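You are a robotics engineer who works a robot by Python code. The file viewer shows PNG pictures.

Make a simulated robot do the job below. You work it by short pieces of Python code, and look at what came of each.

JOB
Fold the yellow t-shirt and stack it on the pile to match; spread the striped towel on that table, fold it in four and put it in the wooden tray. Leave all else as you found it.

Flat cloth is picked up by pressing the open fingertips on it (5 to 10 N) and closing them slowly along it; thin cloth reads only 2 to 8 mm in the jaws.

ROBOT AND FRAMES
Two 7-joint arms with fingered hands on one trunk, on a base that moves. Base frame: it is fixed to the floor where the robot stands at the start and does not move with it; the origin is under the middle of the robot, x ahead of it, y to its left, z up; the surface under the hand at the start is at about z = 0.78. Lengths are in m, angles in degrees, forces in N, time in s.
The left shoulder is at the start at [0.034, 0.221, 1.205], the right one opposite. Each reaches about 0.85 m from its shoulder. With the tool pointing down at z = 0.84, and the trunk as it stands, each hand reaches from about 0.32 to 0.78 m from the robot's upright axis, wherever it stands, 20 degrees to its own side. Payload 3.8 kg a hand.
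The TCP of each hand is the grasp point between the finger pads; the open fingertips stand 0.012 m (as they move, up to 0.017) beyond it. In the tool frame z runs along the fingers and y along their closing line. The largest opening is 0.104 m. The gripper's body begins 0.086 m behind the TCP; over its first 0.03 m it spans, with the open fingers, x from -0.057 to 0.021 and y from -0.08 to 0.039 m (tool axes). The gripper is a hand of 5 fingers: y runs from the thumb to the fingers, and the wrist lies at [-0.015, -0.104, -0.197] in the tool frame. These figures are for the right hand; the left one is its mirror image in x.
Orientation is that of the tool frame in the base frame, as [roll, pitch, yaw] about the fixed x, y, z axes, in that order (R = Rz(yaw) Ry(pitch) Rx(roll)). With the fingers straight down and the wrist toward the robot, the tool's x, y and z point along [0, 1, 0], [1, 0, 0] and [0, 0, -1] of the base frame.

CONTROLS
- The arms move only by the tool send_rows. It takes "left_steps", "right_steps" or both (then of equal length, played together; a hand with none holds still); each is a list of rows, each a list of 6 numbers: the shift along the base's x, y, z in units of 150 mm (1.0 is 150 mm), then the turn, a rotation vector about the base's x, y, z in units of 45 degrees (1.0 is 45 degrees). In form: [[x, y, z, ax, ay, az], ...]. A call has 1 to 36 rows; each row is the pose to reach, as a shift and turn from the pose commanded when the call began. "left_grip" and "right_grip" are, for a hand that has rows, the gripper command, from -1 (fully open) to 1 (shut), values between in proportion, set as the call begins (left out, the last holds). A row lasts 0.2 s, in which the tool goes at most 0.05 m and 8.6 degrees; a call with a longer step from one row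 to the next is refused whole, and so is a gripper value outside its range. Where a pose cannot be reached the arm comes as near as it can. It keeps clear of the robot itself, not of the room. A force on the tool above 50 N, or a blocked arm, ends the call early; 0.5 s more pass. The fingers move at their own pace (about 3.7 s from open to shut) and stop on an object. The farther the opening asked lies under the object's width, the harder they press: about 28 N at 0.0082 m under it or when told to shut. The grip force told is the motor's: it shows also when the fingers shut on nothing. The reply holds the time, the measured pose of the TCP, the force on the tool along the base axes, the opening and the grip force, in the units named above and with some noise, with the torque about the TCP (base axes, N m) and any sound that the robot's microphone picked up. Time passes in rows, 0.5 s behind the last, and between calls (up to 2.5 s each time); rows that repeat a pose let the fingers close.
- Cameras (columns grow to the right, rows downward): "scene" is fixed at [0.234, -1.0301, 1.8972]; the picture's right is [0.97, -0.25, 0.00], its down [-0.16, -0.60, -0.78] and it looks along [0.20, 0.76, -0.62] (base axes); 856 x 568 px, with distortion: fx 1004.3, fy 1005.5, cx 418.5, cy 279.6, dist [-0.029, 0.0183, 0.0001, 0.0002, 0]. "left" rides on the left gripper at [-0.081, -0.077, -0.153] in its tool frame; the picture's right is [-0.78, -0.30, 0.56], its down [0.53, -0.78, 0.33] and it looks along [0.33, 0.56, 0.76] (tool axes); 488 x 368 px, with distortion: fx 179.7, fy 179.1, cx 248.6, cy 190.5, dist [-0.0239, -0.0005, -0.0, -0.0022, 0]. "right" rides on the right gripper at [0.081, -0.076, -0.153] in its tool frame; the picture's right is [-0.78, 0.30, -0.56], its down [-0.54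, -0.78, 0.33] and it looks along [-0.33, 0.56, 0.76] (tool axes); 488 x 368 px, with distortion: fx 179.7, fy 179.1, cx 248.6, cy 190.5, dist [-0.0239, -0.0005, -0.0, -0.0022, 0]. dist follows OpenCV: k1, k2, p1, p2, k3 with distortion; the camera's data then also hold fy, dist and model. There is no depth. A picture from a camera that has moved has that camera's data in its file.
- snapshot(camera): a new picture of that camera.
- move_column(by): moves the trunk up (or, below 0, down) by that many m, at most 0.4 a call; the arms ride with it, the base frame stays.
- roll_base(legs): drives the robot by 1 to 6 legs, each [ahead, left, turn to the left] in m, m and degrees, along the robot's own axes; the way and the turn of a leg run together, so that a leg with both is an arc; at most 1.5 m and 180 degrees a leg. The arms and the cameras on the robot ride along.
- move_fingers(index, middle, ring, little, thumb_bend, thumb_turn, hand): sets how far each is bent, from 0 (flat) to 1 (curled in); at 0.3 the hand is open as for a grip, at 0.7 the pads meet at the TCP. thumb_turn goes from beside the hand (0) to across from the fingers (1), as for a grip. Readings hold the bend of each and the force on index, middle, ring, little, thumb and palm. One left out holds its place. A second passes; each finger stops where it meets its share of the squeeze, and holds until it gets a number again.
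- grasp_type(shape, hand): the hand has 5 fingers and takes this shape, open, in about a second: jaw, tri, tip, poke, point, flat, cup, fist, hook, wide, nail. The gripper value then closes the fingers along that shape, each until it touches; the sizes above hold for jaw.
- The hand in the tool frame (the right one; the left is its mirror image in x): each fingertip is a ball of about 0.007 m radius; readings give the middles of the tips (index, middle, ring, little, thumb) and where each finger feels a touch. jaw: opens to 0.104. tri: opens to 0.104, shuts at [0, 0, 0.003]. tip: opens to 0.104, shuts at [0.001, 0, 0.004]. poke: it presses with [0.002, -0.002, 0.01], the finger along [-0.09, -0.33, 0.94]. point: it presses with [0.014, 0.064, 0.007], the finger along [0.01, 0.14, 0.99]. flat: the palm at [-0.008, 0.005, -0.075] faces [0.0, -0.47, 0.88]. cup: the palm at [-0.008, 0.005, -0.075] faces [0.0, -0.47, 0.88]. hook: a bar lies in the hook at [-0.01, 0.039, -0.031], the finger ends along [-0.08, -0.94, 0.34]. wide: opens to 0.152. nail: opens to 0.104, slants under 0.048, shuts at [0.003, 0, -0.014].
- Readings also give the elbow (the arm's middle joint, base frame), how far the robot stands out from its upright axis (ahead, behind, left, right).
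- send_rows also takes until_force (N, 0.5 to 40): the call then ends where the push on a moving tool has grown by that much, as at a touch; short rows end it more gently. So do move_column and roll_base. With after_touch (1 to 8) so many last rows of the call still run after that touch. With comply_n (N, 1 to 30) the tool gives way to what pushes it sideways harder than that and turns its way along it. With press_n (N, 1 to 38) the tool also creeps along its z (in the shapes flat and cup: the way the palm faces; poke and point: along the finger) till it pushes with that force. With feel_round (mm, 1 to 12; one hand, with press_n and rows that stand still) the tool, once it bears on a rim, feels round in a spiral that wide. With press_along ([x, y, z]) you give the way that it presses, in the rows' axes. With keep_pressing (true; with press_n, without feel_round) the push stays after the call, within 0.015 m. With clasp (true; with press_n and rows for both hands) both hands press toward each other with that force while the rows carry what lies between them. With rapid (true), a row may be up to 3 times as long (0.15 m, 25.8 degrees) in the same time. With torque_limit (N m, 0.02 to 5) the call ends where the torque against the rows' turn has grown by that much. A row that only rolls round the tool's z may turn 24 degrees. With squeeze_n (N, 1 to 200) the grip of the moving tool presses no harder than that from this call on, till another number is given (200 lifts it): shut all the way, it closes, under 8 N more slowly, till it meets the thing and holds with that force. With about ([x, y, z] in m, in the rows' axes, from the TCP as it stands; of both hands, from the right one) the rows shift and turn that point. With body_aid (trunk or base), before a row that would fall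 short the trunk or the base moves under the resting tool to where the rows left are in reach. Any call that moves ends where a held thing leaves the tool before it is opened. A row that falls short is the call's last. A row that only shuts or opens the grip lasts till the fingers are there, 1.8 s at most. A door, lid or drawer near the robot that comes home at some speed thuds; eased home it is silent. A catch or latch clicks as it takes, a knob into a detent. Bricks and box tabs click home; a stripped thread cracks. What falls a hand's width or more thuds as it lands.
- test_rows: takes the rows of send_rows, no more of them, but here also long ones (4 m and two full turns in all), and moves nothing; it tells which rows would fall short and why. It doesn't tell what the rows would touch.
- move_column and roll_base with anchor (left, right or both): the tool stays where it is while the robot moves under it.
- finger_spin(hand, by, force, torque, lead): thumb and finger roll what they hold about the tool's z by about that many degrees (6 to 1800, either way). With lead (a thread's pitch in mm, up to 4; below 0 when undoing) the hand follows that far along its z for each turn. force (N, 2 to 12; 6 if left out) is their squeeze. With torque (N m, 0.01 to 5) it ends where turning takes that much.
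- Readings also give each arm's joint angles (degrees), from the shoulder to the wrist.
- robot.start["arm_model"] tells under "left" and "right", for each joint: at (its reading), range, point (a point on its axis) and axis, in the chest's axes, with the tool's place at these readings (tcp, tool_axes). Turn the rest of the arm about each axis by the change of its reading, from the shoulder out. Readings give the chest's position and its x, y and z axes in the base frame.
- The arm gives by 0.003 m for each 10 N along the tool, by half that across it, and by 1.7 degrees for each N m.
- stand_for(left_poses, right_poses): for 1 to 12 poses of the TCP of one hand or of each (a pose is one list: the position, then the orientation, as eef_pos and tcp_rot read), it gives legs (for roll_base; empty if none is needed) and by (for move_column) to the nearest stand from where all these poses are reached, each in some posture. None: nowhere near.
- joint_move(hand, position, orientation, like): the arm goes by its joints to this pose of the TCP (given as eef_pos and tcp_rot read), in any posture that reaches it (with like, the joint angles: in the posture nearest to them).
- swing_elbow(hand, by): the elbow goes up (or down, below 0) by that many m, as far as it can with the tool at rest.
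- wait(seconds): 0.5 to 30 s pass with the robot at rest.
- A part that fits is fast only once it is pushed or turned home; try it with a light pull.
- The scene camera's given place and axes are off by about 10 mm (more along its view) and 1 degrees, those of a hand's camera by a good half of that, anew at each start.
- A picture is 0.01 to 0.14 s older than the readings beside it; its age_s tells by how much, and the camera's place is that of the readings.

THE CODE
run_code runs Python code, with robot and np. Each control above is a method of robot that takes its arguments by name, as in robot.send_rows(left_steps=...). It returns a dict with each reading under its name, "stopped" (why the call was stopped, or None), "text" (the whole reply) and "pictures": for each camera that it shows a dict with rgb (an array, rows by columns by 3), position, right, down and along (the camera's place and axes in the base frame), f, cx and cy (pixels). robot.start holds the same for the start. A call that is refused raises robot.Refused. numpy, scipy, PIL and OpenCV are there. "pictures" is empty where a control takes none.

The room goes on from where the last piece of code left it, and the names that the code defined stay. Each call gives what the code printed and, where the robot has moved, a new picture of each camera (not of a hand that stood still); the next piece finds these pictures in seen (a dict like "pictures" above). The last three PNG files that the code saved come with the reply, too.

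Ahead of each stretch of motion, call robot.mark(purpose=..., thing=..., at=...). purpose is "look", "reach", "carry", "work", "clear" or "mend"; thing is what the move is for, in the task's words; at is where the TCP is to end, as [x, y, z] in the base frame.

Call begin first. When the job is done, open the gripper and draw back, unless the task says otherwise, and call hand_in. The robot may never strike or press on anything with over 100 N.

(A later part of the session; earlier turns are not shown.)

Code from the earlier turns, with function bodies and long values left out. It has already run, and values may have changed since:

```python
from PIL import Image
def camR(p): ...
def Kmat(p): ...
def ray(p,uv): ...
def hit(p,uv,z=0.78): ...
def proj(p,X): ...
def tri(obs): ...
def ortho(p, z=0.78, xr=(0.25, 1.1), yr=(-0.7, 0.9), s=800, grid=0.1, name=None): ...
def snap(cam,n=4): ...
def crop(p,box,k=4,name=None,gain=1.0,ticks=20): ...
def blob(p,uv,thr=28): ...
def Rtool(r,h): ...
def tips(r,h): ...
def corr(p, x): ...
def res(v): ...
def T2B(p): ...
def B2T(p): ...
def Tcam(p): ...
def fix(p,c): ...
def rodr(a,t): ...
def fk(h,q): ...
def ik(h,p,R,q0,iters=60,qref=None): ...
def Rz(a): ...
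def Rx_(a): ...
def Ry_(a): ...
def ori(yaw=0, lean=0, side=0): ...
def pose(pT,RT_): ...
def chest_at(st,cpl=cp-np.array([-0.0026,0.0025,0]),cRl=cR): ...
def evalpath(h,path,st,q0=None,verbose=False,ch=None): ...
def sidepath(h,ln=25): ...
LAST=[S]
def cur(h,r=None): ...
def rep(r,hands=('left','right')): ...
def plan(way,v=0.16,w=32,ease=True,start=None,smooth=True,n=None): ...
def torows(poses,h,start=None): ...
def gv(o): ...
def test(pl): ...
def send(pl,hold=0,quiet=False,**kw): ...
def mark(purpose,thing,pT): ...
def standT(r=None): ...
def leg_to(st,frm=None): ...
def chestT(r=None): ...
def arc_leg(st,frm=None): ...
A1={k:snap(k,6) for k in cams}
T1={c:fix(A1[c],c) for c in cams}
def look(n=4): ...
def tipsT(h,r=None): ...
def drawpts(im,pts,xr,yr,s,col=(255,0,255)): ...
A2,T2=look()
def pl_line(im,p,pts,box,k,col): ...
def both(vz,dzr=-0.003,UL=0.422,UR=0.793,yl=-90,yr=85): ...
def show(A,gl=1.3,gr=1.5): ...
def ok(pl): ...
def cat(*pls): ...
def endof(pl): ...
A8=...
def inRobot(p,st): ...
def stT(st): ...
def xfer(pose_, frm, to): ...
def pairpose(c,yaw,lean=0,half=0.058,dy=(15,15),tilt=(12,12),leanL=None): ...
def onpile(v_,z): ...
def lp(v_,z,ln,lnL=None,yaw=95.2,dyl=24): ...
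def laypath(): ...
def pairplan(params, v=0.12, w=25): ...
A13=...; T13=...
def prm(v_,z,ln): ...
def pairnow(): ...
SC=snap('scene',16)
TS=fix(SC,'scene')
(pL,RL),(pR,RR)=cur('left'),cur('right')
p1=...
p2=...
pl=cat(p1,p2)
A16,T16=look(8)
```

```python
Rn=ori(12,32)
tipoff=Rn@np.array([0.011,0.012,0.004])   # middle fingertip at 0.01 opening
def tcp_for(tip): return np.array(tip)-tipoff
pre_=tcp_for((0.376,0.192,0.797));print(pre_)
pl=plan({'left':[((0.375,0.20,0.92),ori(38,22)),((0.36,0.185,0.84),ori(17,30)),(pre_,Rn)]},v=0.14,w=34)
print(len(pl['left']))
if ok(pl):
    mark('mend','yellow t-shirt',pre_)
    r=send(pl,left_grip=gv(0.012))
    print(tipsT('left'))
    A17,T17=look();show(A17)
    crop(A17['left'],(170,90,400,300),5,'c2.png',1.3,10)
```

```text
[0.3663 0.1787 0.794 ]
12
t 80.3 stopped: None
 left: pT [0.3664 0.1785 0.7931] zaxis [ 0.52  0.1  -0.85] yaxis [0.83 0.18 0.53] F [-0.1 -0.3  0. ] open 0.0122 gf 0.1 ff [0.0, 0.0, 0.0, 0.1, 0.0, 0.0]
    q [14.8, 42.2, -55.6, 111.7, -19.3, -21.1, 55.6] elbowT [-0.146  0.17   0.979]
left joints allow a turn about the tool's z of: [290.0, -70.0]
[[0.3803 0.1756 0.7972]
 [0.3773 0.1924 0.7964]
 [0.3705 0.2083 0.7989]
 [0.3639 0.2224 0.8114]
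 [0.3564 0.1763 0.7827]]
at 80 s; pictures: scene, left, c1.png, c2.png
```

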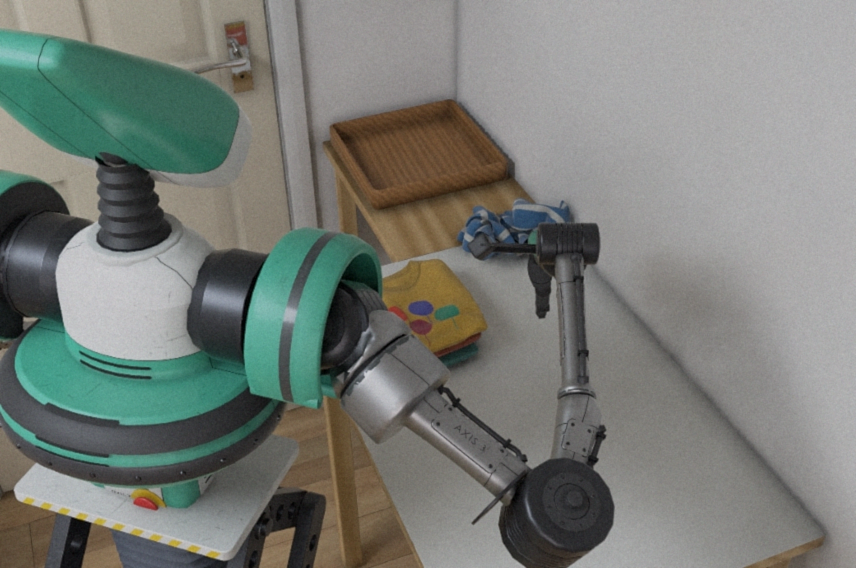

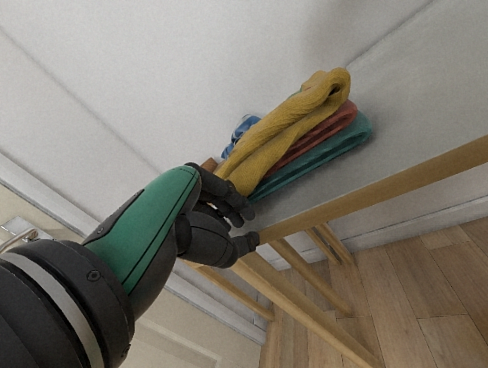

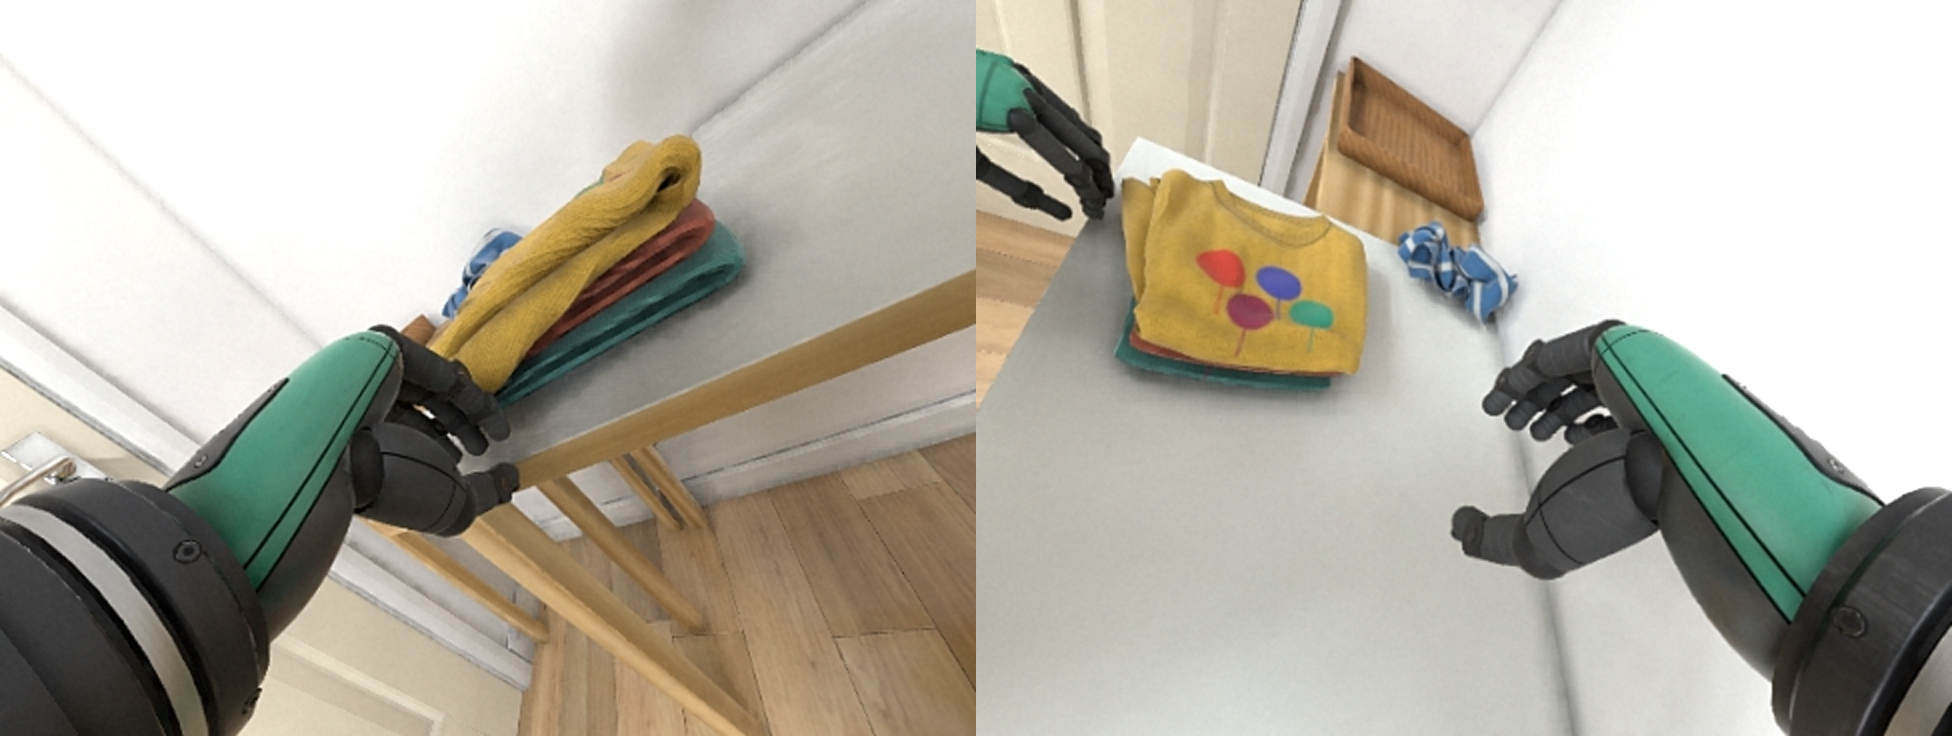

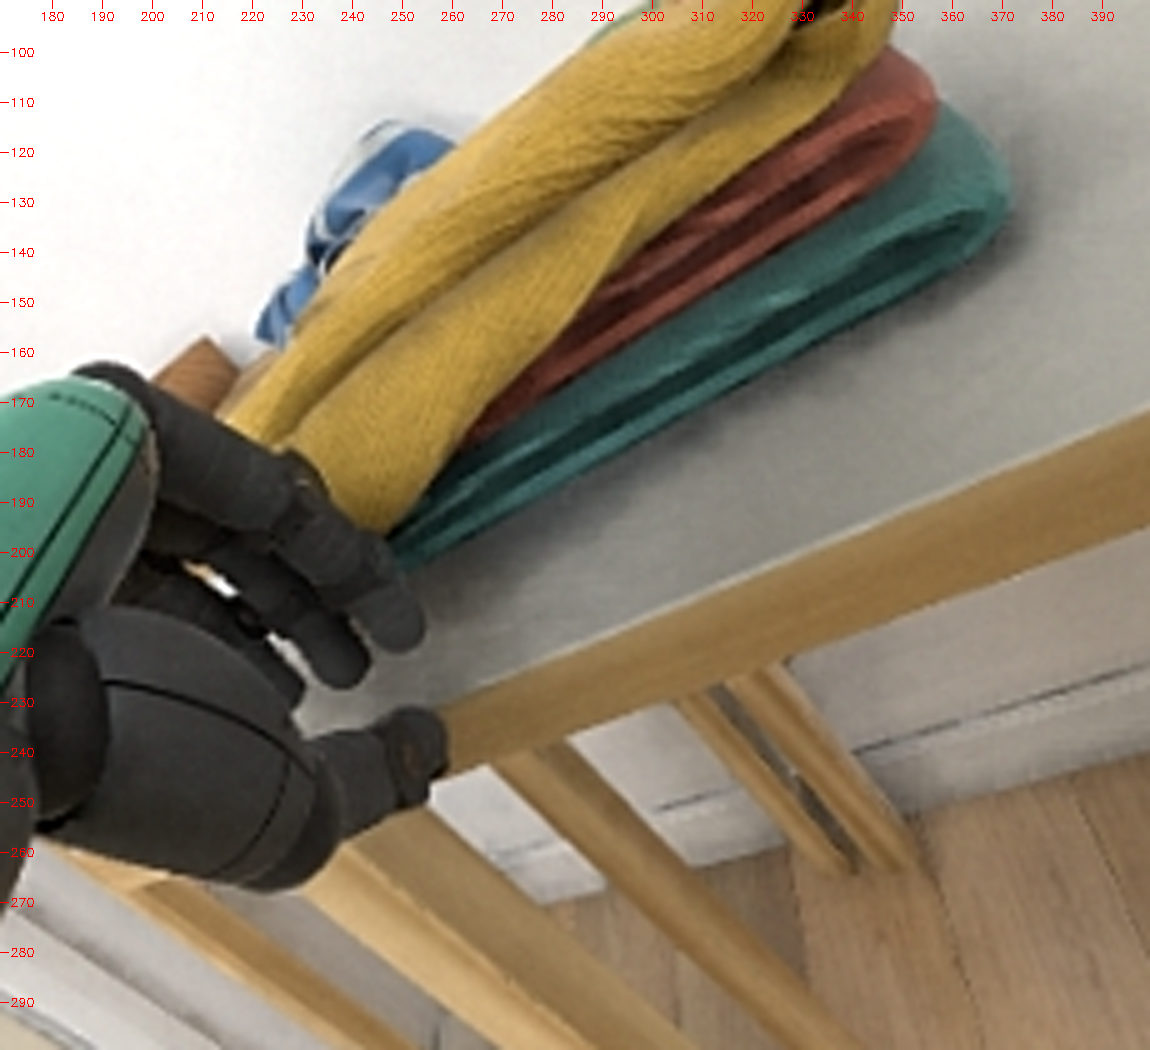

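```python
p0,_=cur('left')
pl=plan({'left':[(p0+[0.008,0.001,0.004],ori(9,32)),(p0+[0.02,0.002,0.007],ori(5,32)),(p0+[0.033,0.003,0.016],ori(2,32)),(p0+[0.045,0.003,0.027],ori(0,32))]},v=0.035)
print(len(pl['left']))
if ok(pl):
    mark('mend','yellow t-shirt',p0+[0.045,0.003,0.027])
    r=send(pl,until_force=5)
    A18,T18=look();show(A18)
    crop(A18['right'],(30,60,210,205),8,'c2.png',1.5,10)
```

```text
10
t 83.3 stopped: None
 left: pT [0.4114 0.1815 0.8213] zaxis [ 0.53  0.   -0.85] yaxis [ 0.85 -0.01  0.53] F [-0.3 -0.2 -0.1] open 0.0128 gf 0.1 ff [0.1, 0.0, 0.1, 0.0, 0.0, 0.0]
    q [38.7, 43.8, -72.5, 105.8, -1.1, -13.6, 49.6] elbowT [-0.098  0.233  1.019]
left joints allow a turn about the tool's z of: [290.0, -100.0]
at 83 s; pictures: scene, left, c1.png, c2.png
```

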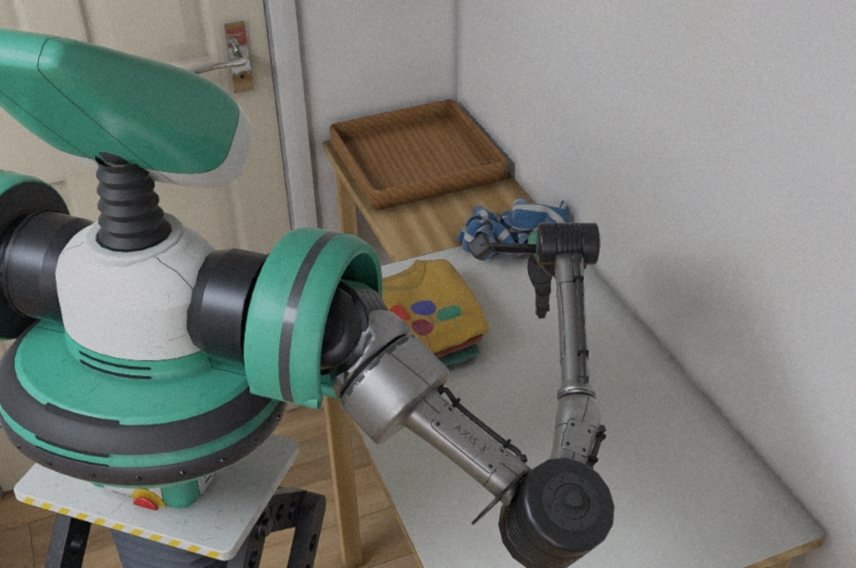

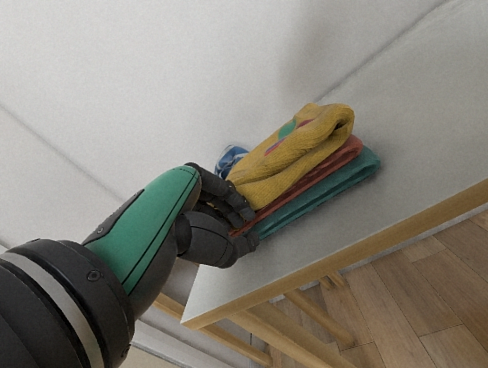

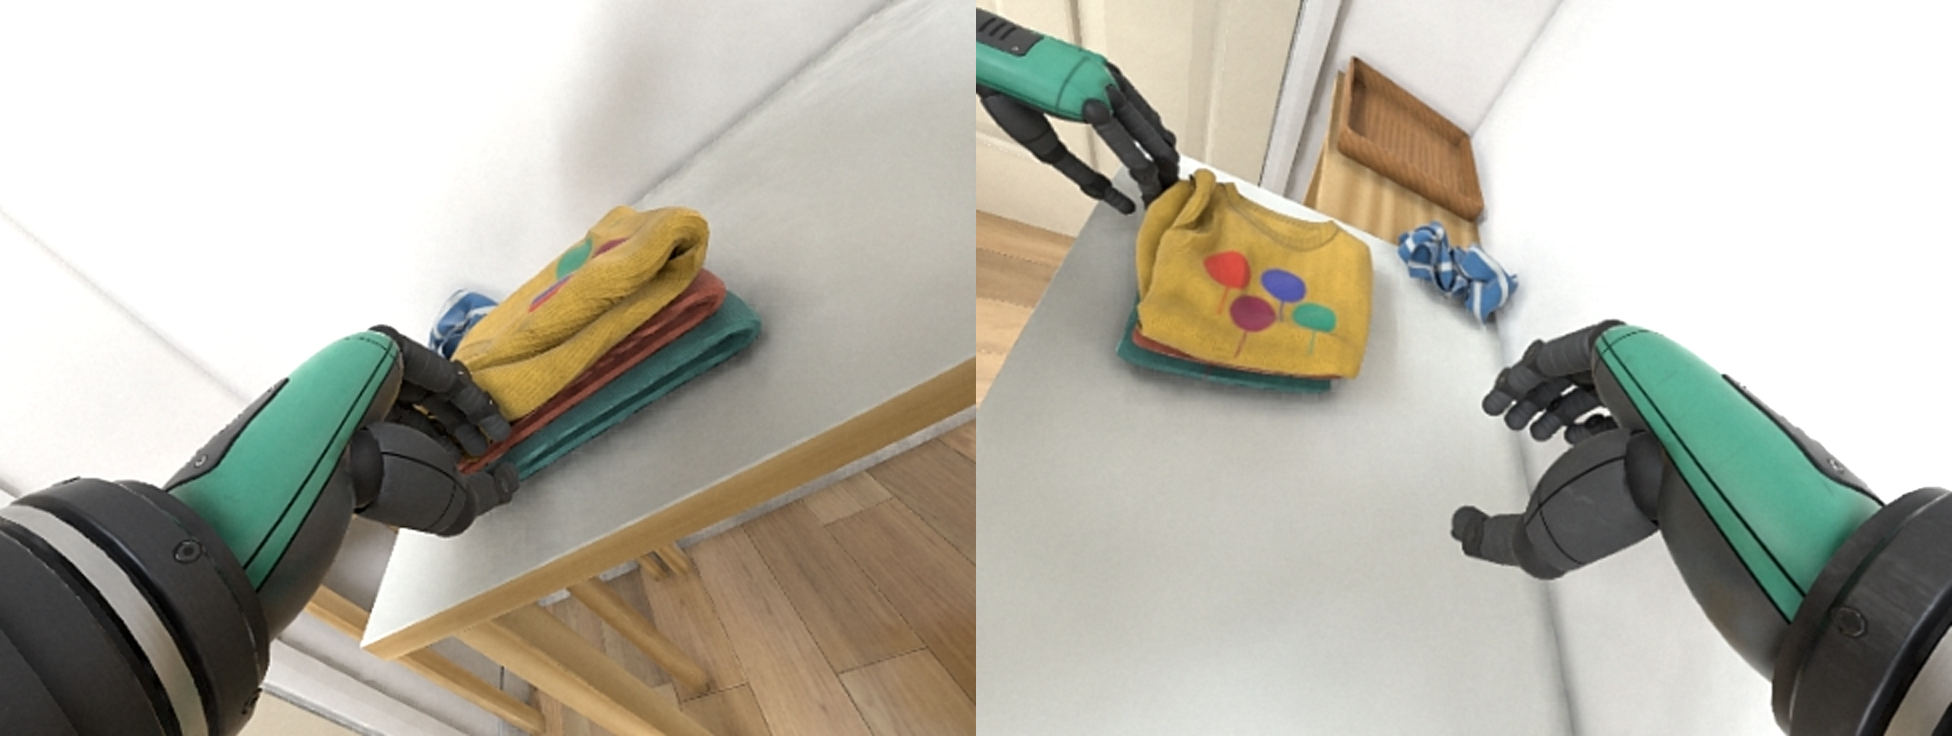

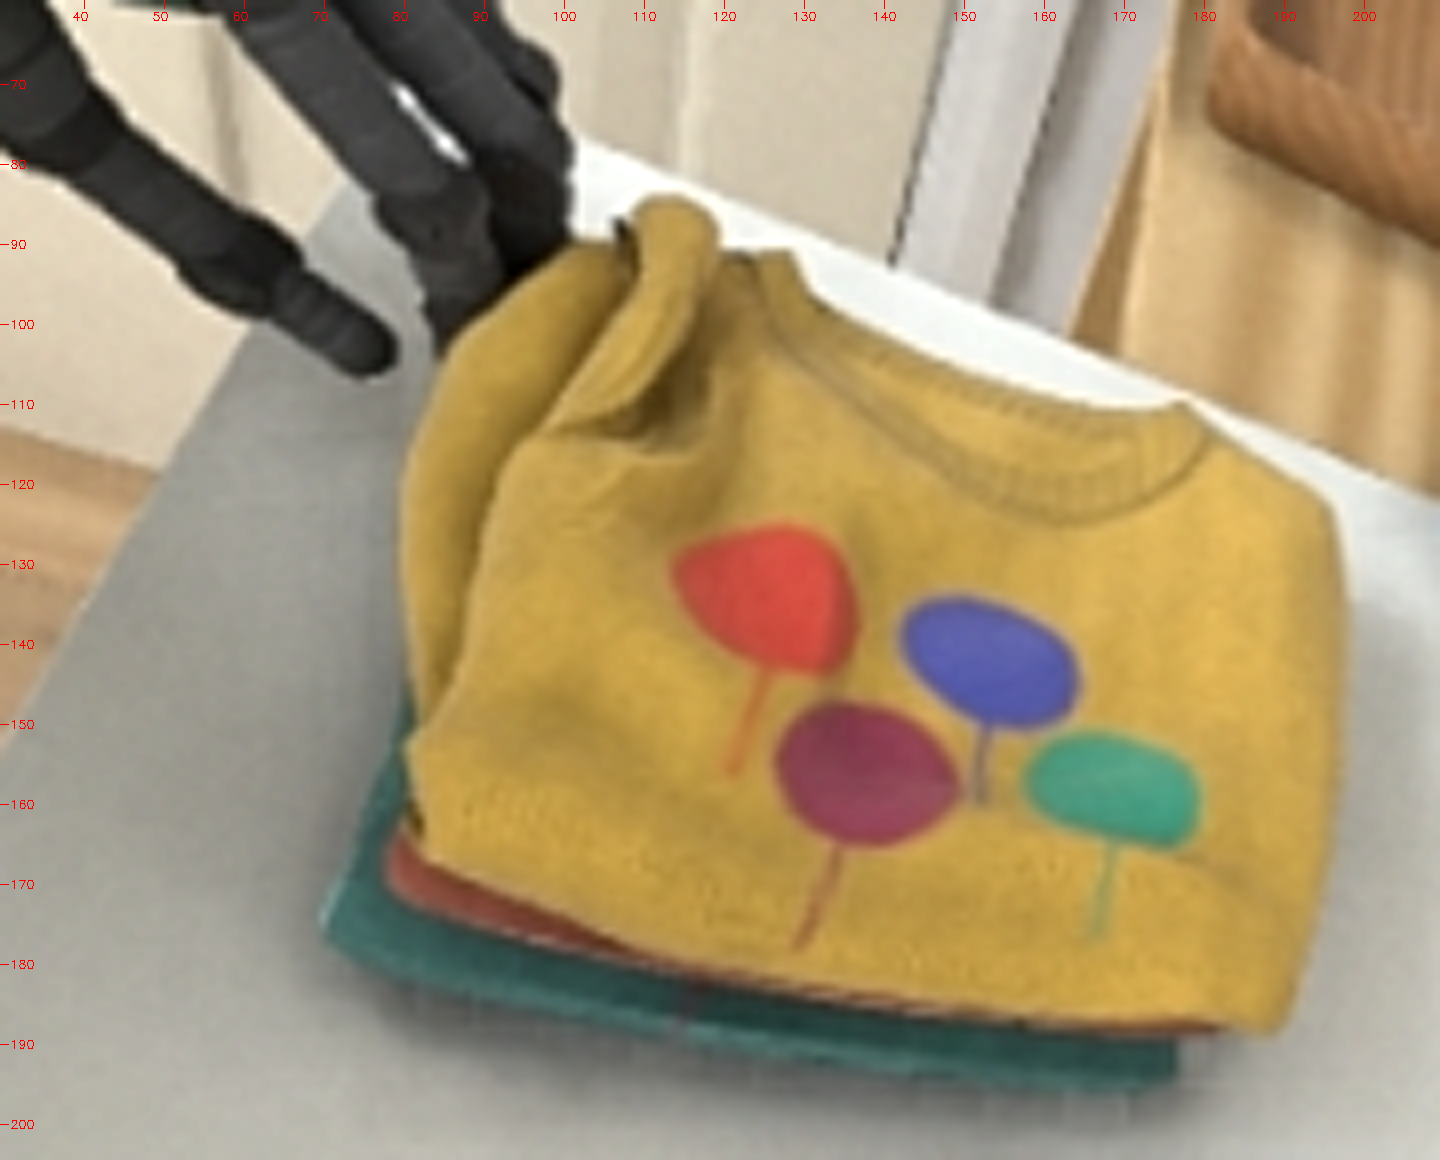

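```python
p0,_=cur('left')
pl=plan({'left':[(p0+[-0.02,0,0.002],ori(0,32)),((0.38,0.185,0.87),ori(10,27)),((0.41,0.21,0.97),ori(45,15))]},v=0.12,w=32)
if ok(pl):
    mark('clear','yellow t-shirt',(0.41,0.21,0.97))
    r=send(pl,left_grip=-1)
    A19,T19=look(6);show(A19)
    xr,yr,s=(0.35,0.7),(-0.03,0.33),1700
    ims=[ortho(T19[c],z=0.83,xr=xr,yr=yr,s=s,grid=0.05) for c in ('left','right','scene')]
    Image.fromarray(np.hstack(ims)).save('c2.png')
```

```text
t 86.1 stopped: None
 left: pT [0.4105 0.2101 0.97  ] zaxis [ 0.19  0.18 -0.97] yaxis [0.68 0.69 0.26] F [-0.4 -0.2 -0.5] open 0.0992 gf 0.1 ff [0.0, 0.0, 0.0, 0.0, 0.0, 0.0]
    q [51.1, 26.1, -62.3, 120.5, 8.2, -91.1, 63.0] elbowT [0.007 0.238 1.026]
left joints allow a turn about the tool's z of: [240.0, -50.0]
at 86 s; pictures: scene, left, c1.png, c2.png
```

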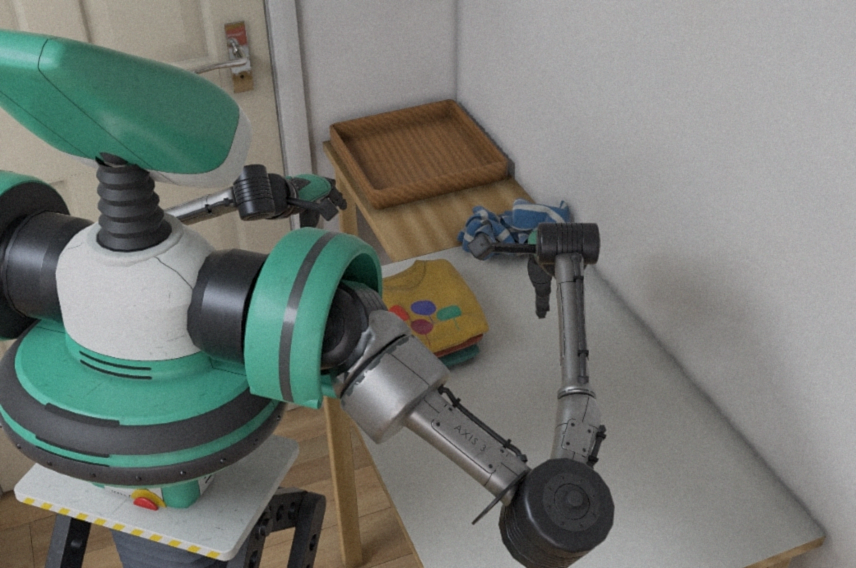

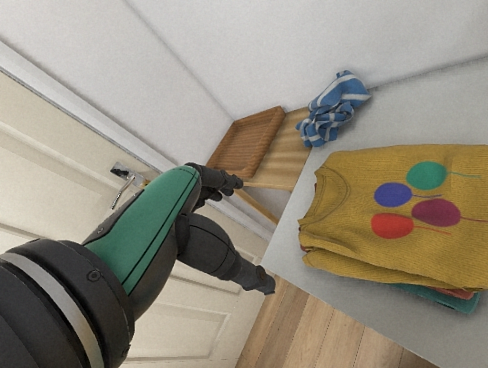

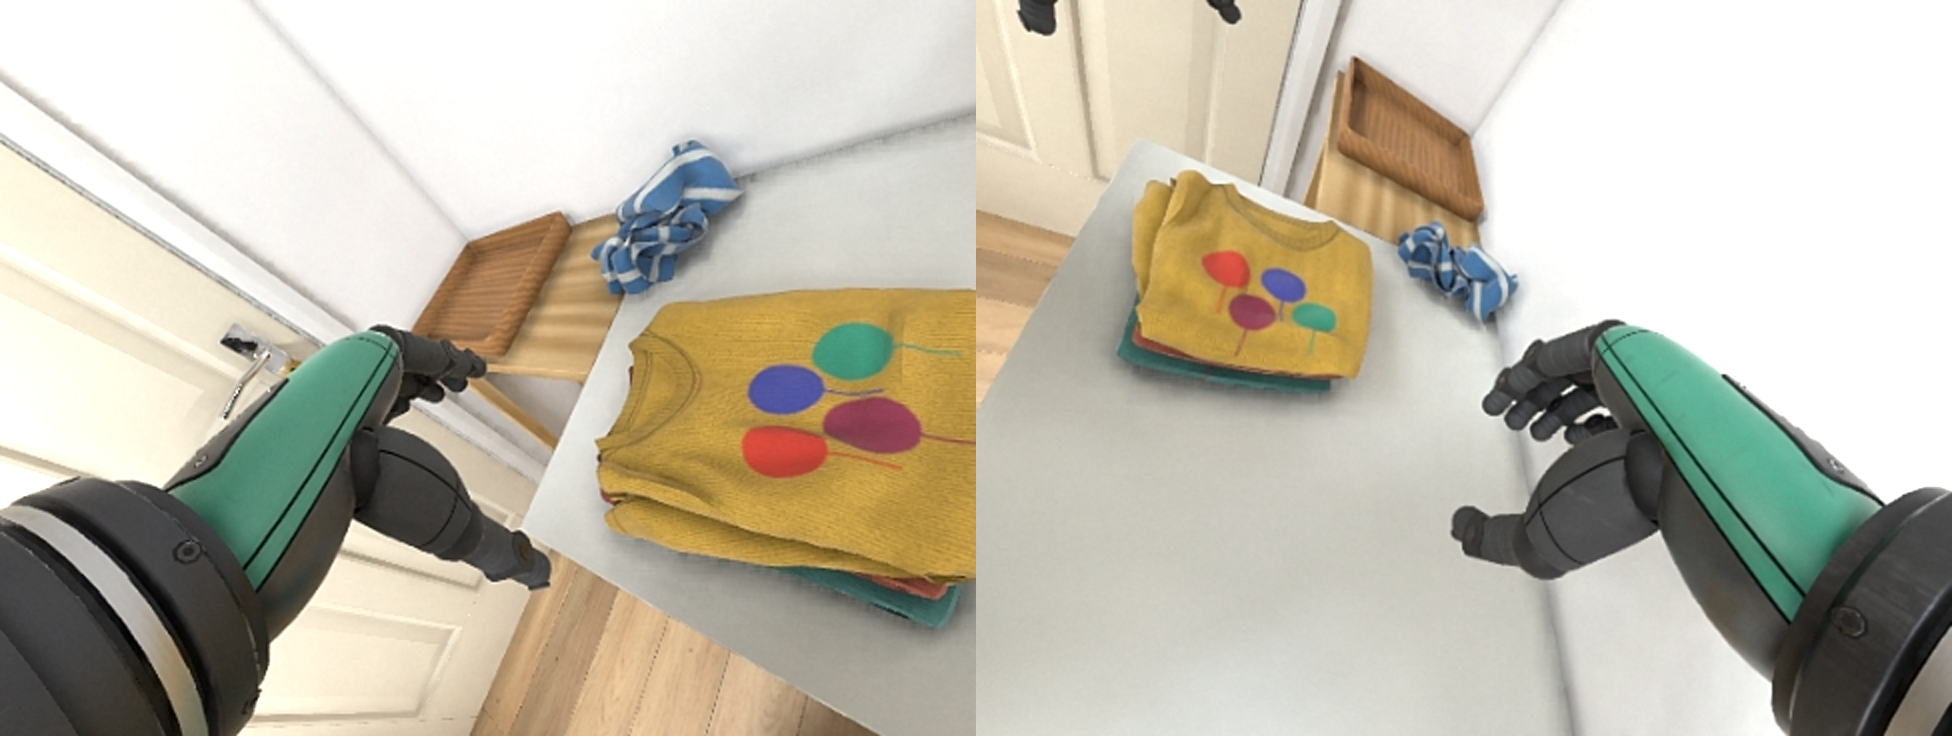

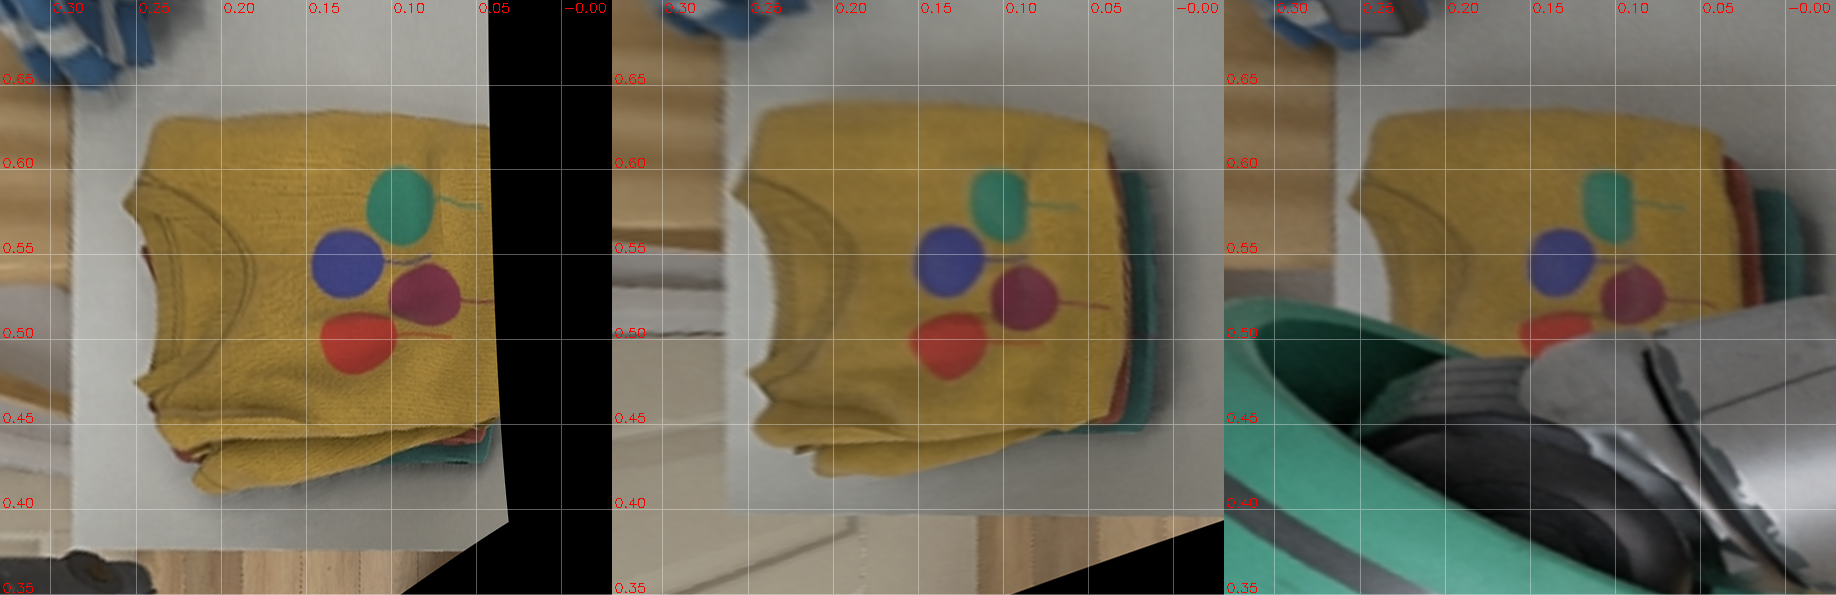

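```python
THUMB_OPEN=np.array([0,-0.0595,0.0022]);MID_OPEN=np.array([0.011,0.059,0.004])
def by_point(pt,R,off): return (np.array(pt,float)-R@off,R)
Rh=ori(4,-20)
seqL=[by_point((0.66,0.175,0.90),Rh,MID_OPEN),by_point((0.66,0.175,0.815),Rh,MID_OPEN),by_point((0.618,0.172,0.824),Rh,MID_OPEN),
      by_point((0.66,0.22,0.90),ori(15,5),THUMB_OPEN),by_point((0.731,0.285,0.785),ori(25,28),THUMB_OPEN),by_point((0.70,0.215,0.785),ori(35,28),THUMB_OPEN),
      (np.array([0.72,0.23,0.79]),ori(40,0)),(np.array([0.75,0.2,1.0]),ori(20,15)),(np.array([0.72,-0.1,1.25]),ori(-10,40)),(np.array([0.66,-0.1,1.38]),ori(-10,55))]
S2=standT()
for S3 in [(0.13,-0.12,5),(0.14,-0.10,0),(0.14,-0.14,0),(0.14,-0.08,5)]:
    seq=[xfer(x,S3,S2) for x in seqL]
    r=robot.test_rows(left_steps=torows(seq,'left'))
    o=evalpath('left',seqL,S3,q0=LAST[0]['left_joint angles'])
    print(S3,[l[:200] for l in r['text'].split('\n') if 'fingertips at' not in l],[(round(float(x[0]),3),round(x[2][3])) for x in o])
```

```text
(0.13, -0.12, 5) ['every row is in reach'] [(0.0, 102), (0.0, 97), (0.0, 108), (0.0, 91), (0.0, 68), (0.0, 81), (0.0, 73), (0.0, 96), (0.0, 106), (0.0, 114)]
(0.14, -0.1, 0) ['every row is in reach'] [(0.0, 110), (0.0, 104), (0.0, 115), (0.0, 100), (0.0, 79), (0.0, 89), (0.0, 82), (0.0, 104), (0.0, 111), (0.0, 117)]
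(0.14, -0.14, 0) ['every row is in reach'] [(0.0, 108), (0.0, 103), (0.0, 113), (0.0, 97), (0.0, 75), (0.0, 87), (0.0, 80), (0.0, 102), (0.0, 114), (0.0, 121)]
(0.14, -0.08, 5) ['every row is in reach'] [(0.0, 106), (0.0, 100), (0.0, 111), (0.0, 96), (0.0, 75), (0.0, 84), (0.0, 77), (0.0, 99), (0.0, 104), (0.0, 112)]
at 86 s; pictures: scene
```

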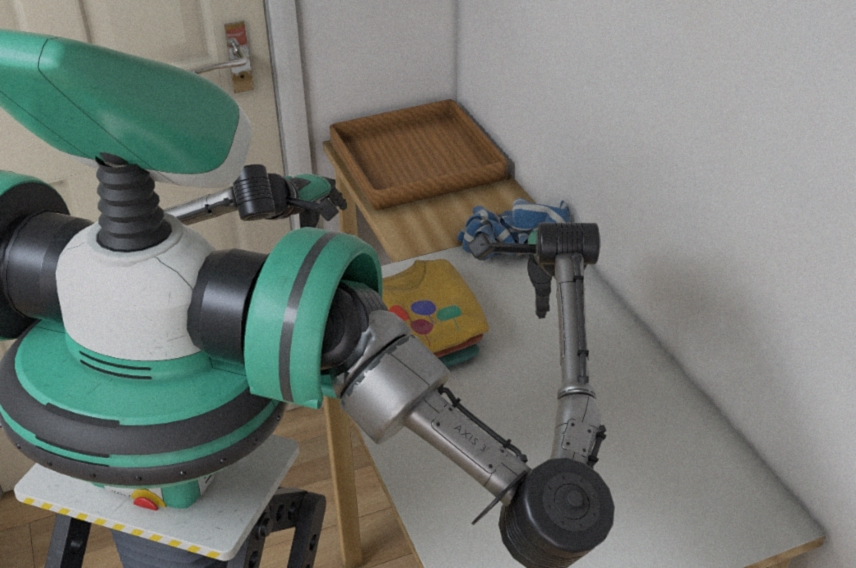

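```python
S3=(0.115,-0.165,0)
Rh=ori(3,-25)
h1=by_point((0.664,0.172,0.816),Rh,MID_OPEN)
mark('mend','yellow t-shirt',h1[0])
r=rep(robot.roll_base(legs=[arc_leg(S3)]));print(standT())
pl=plan({'left':[by_point((0.665,0.09,0.93),ori(0,-12),MID_OPEN),by_point((0.666,0.165,0.87),Rh,MID_OPEN),h1]},v=0.15,w=34)
if ok(pl):
    r=send(pl)
    print(tipsT('left'))
    A20,T20=look();show(A20)
    crop(A20['scene'],(320,180,600,400),5,'c2.png',1.4,10)
```

```text
t 88.8 stopped: None
 left: pT [ 0.5934 -0.1644  0.9697] zaxis [ 0.25 -0.02 -0.97] yaxis [ 0.96 -0.08  0.25] F [-0.2  0.1 -0.3] open 0.0992 gf 0.1 ff [0.0, 0.1, 0.0, 0.1, 0.0, 0.1]
    q [51.3, 25.9, -62.2, 120.2, 8.6, -91.4, 62.7] elbowT [0.356 0.161 1.026]
 right: pT [ 0.4974 -0.5326  1.01  ] zaxis [ 0.13  0.04 -0.99] yaxis [0.95 0.27 0.14] F [-0.1  0.1  0.2] open 0.0502 gf 0.0 ff [0.0, 0.0, 0.0, 0.1, 0.0, 0.1]
    q [-35.6, 57.0, 50.6, 132.9, 74.6, -65.2, 0.2] elbowT [ 0.07  -0.641  1.086]
(np.float64(0.10945369351375894), np.float64(-0.16194597548625936), np.float64(-0.10000000000000142))
t 92.9 stopped: None
 left: pT [0.6122 0.1578 0.8443] zaxis [-0.42 -0.02 -0.91] yaxis [ 0.9   0.04 -0.42] F [-0.3  0.1 -0.3] open 0.0992 gf 0.1 ff [0.0, 0.1, 0.0, 0.0, 0.1, 0.0]
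    q [44.0, 52.0, -42.1, 88.2, 56.2, -81.8, 25.9] elbowT [0.288 0.275 1.067]
left joints allow a turn about the tool's z of: [80.0, -120.0]
[[0.6634 0.1544 0.8171]
 [0.6625 0.1713 0.8165]
 [0.665  0.1883 0.8183]
 [0.6659 0.2029 0.8369]
 [0.5578 0.1541 0.8671]]
at 93 s; pictures: scene, right, left, c1.png, c2.png
```

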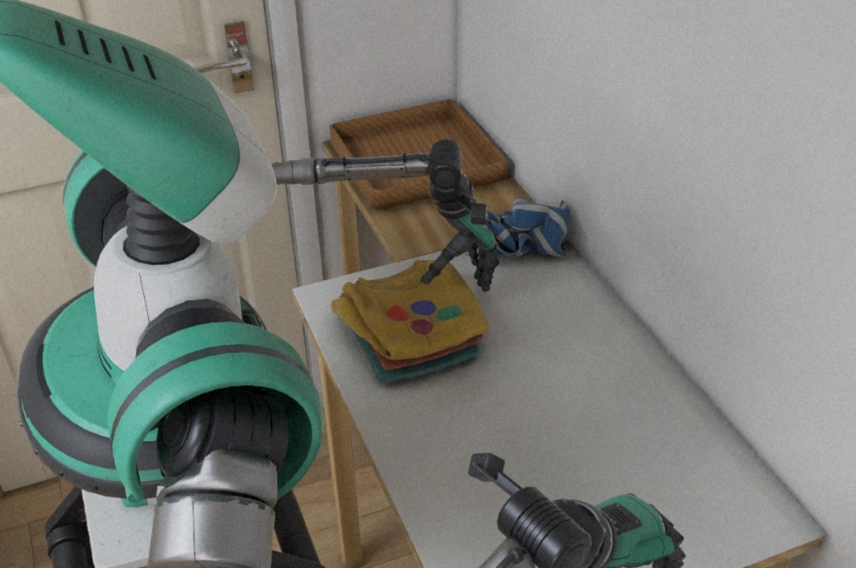

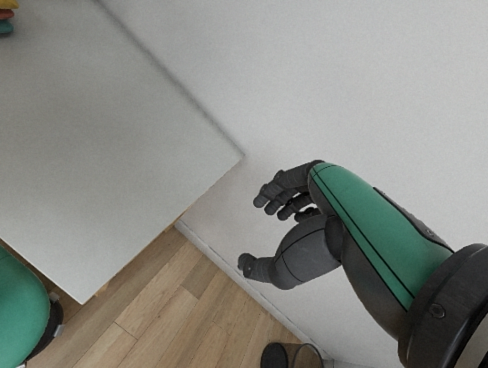

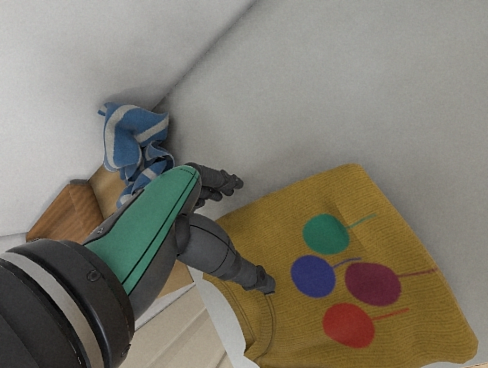

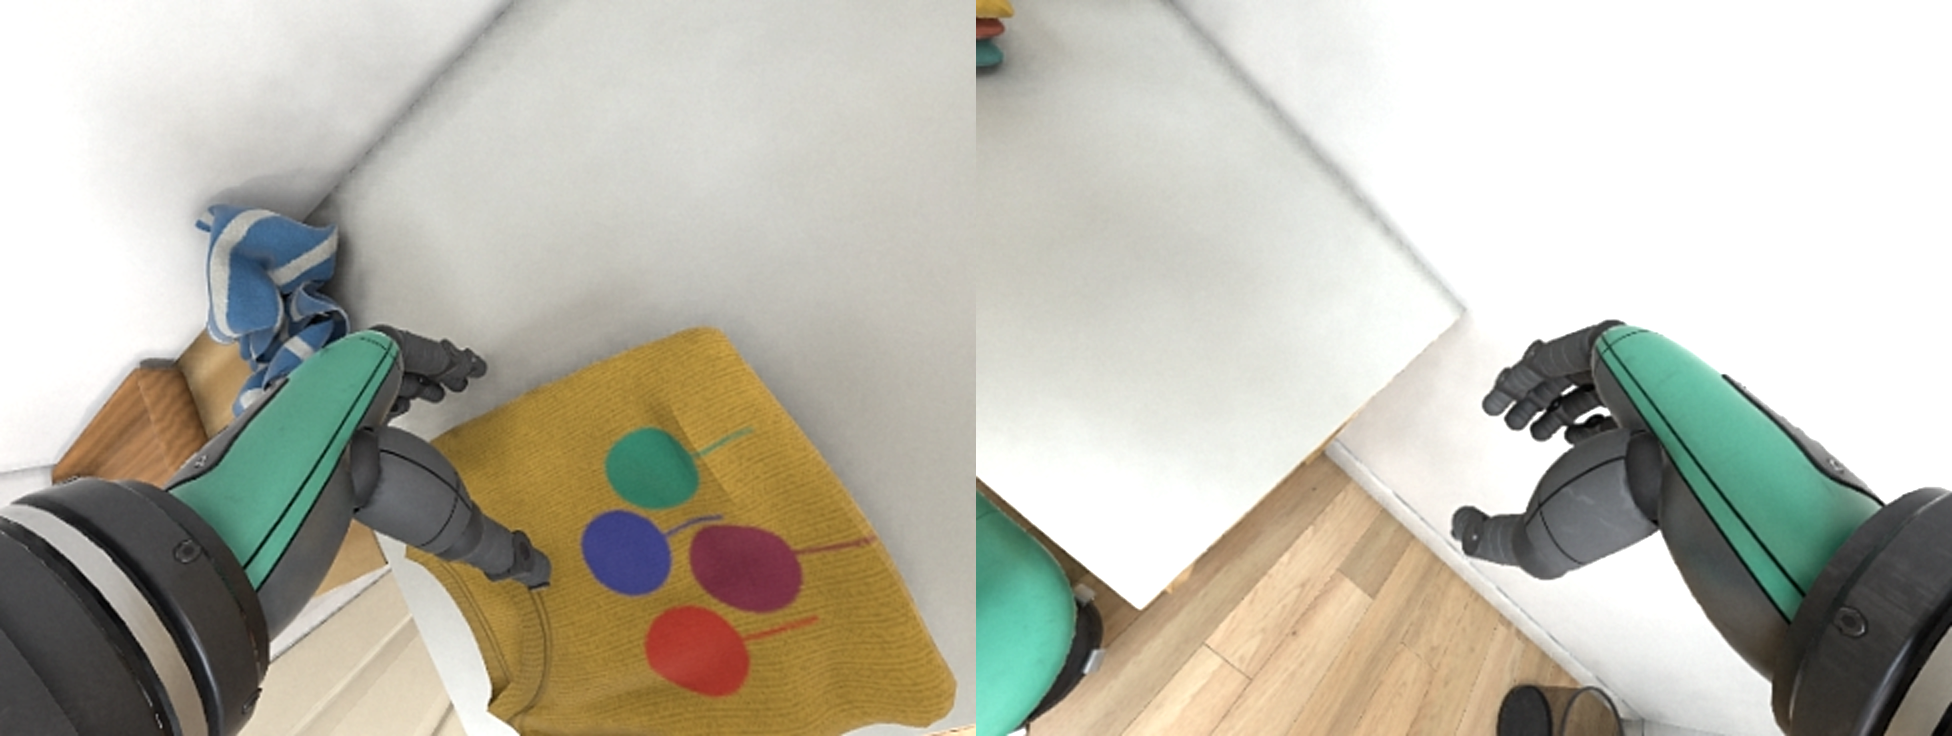

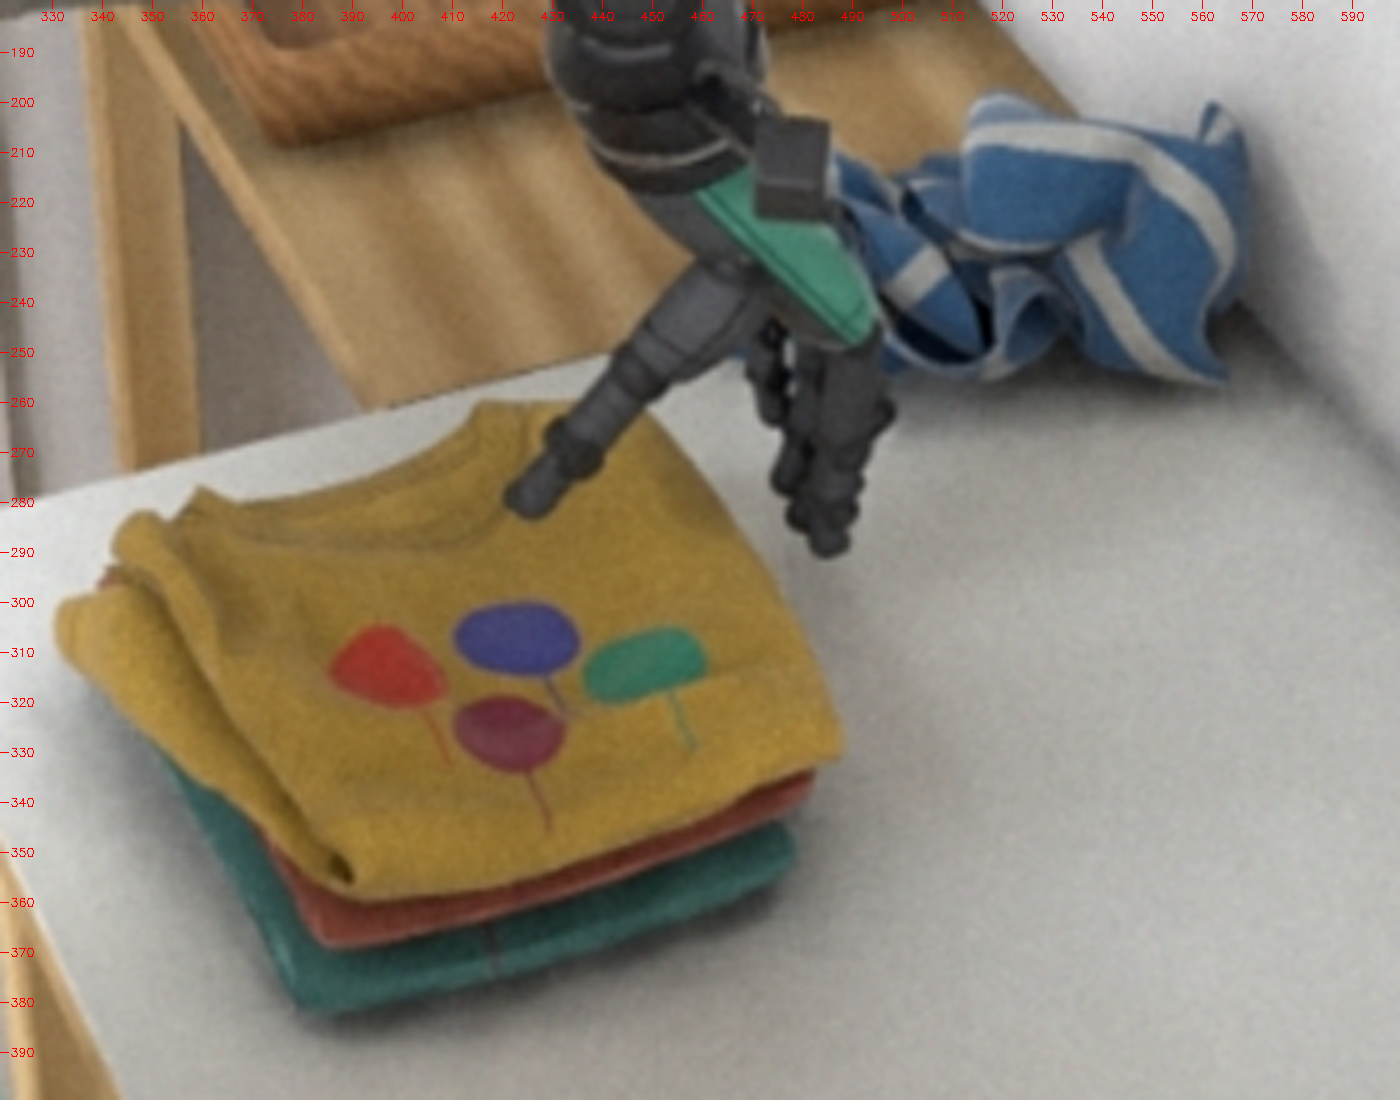

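```python
pl=plan({'left':[by_point((0.643,0.172,0.816),Rh,MID_OPEN),by_point((0.619,0.172,0.821),Rh,MID_OPEN)]},v=0.035)
if ok(pl):
    mark('mend','yellow t-shirt',pl['left'][-1][0])
    r=send(pl,until_force=5)
    A21,T21=look();show(A21)
    crop(A21['scene'],(320,180,600,400),5,'c2.png',1.4,10)
```

```text
t 95.3 stopped: None
 left: pT [0.5683 0.1579 0.8497] zaxis [-0.42 -0.02 -0.91] yaxis [ 0.9   0.05 -0.42] F [0.6 0.3 0. ] open 0.0992 gf 0.1 ff [0.0, 0.1, 0.0, 0.0, 0.0, 0.0]
    q [37.0, 60.1, -39.6, 100.1, 58.6, -80.7, 31.4] elbowT [0.253 0.302 1.08 ]
left joints allow a turn about the tool's z of: [110.0, -140.0]
at 95 s; pictures: scene, left, c1.png, c2.png
```

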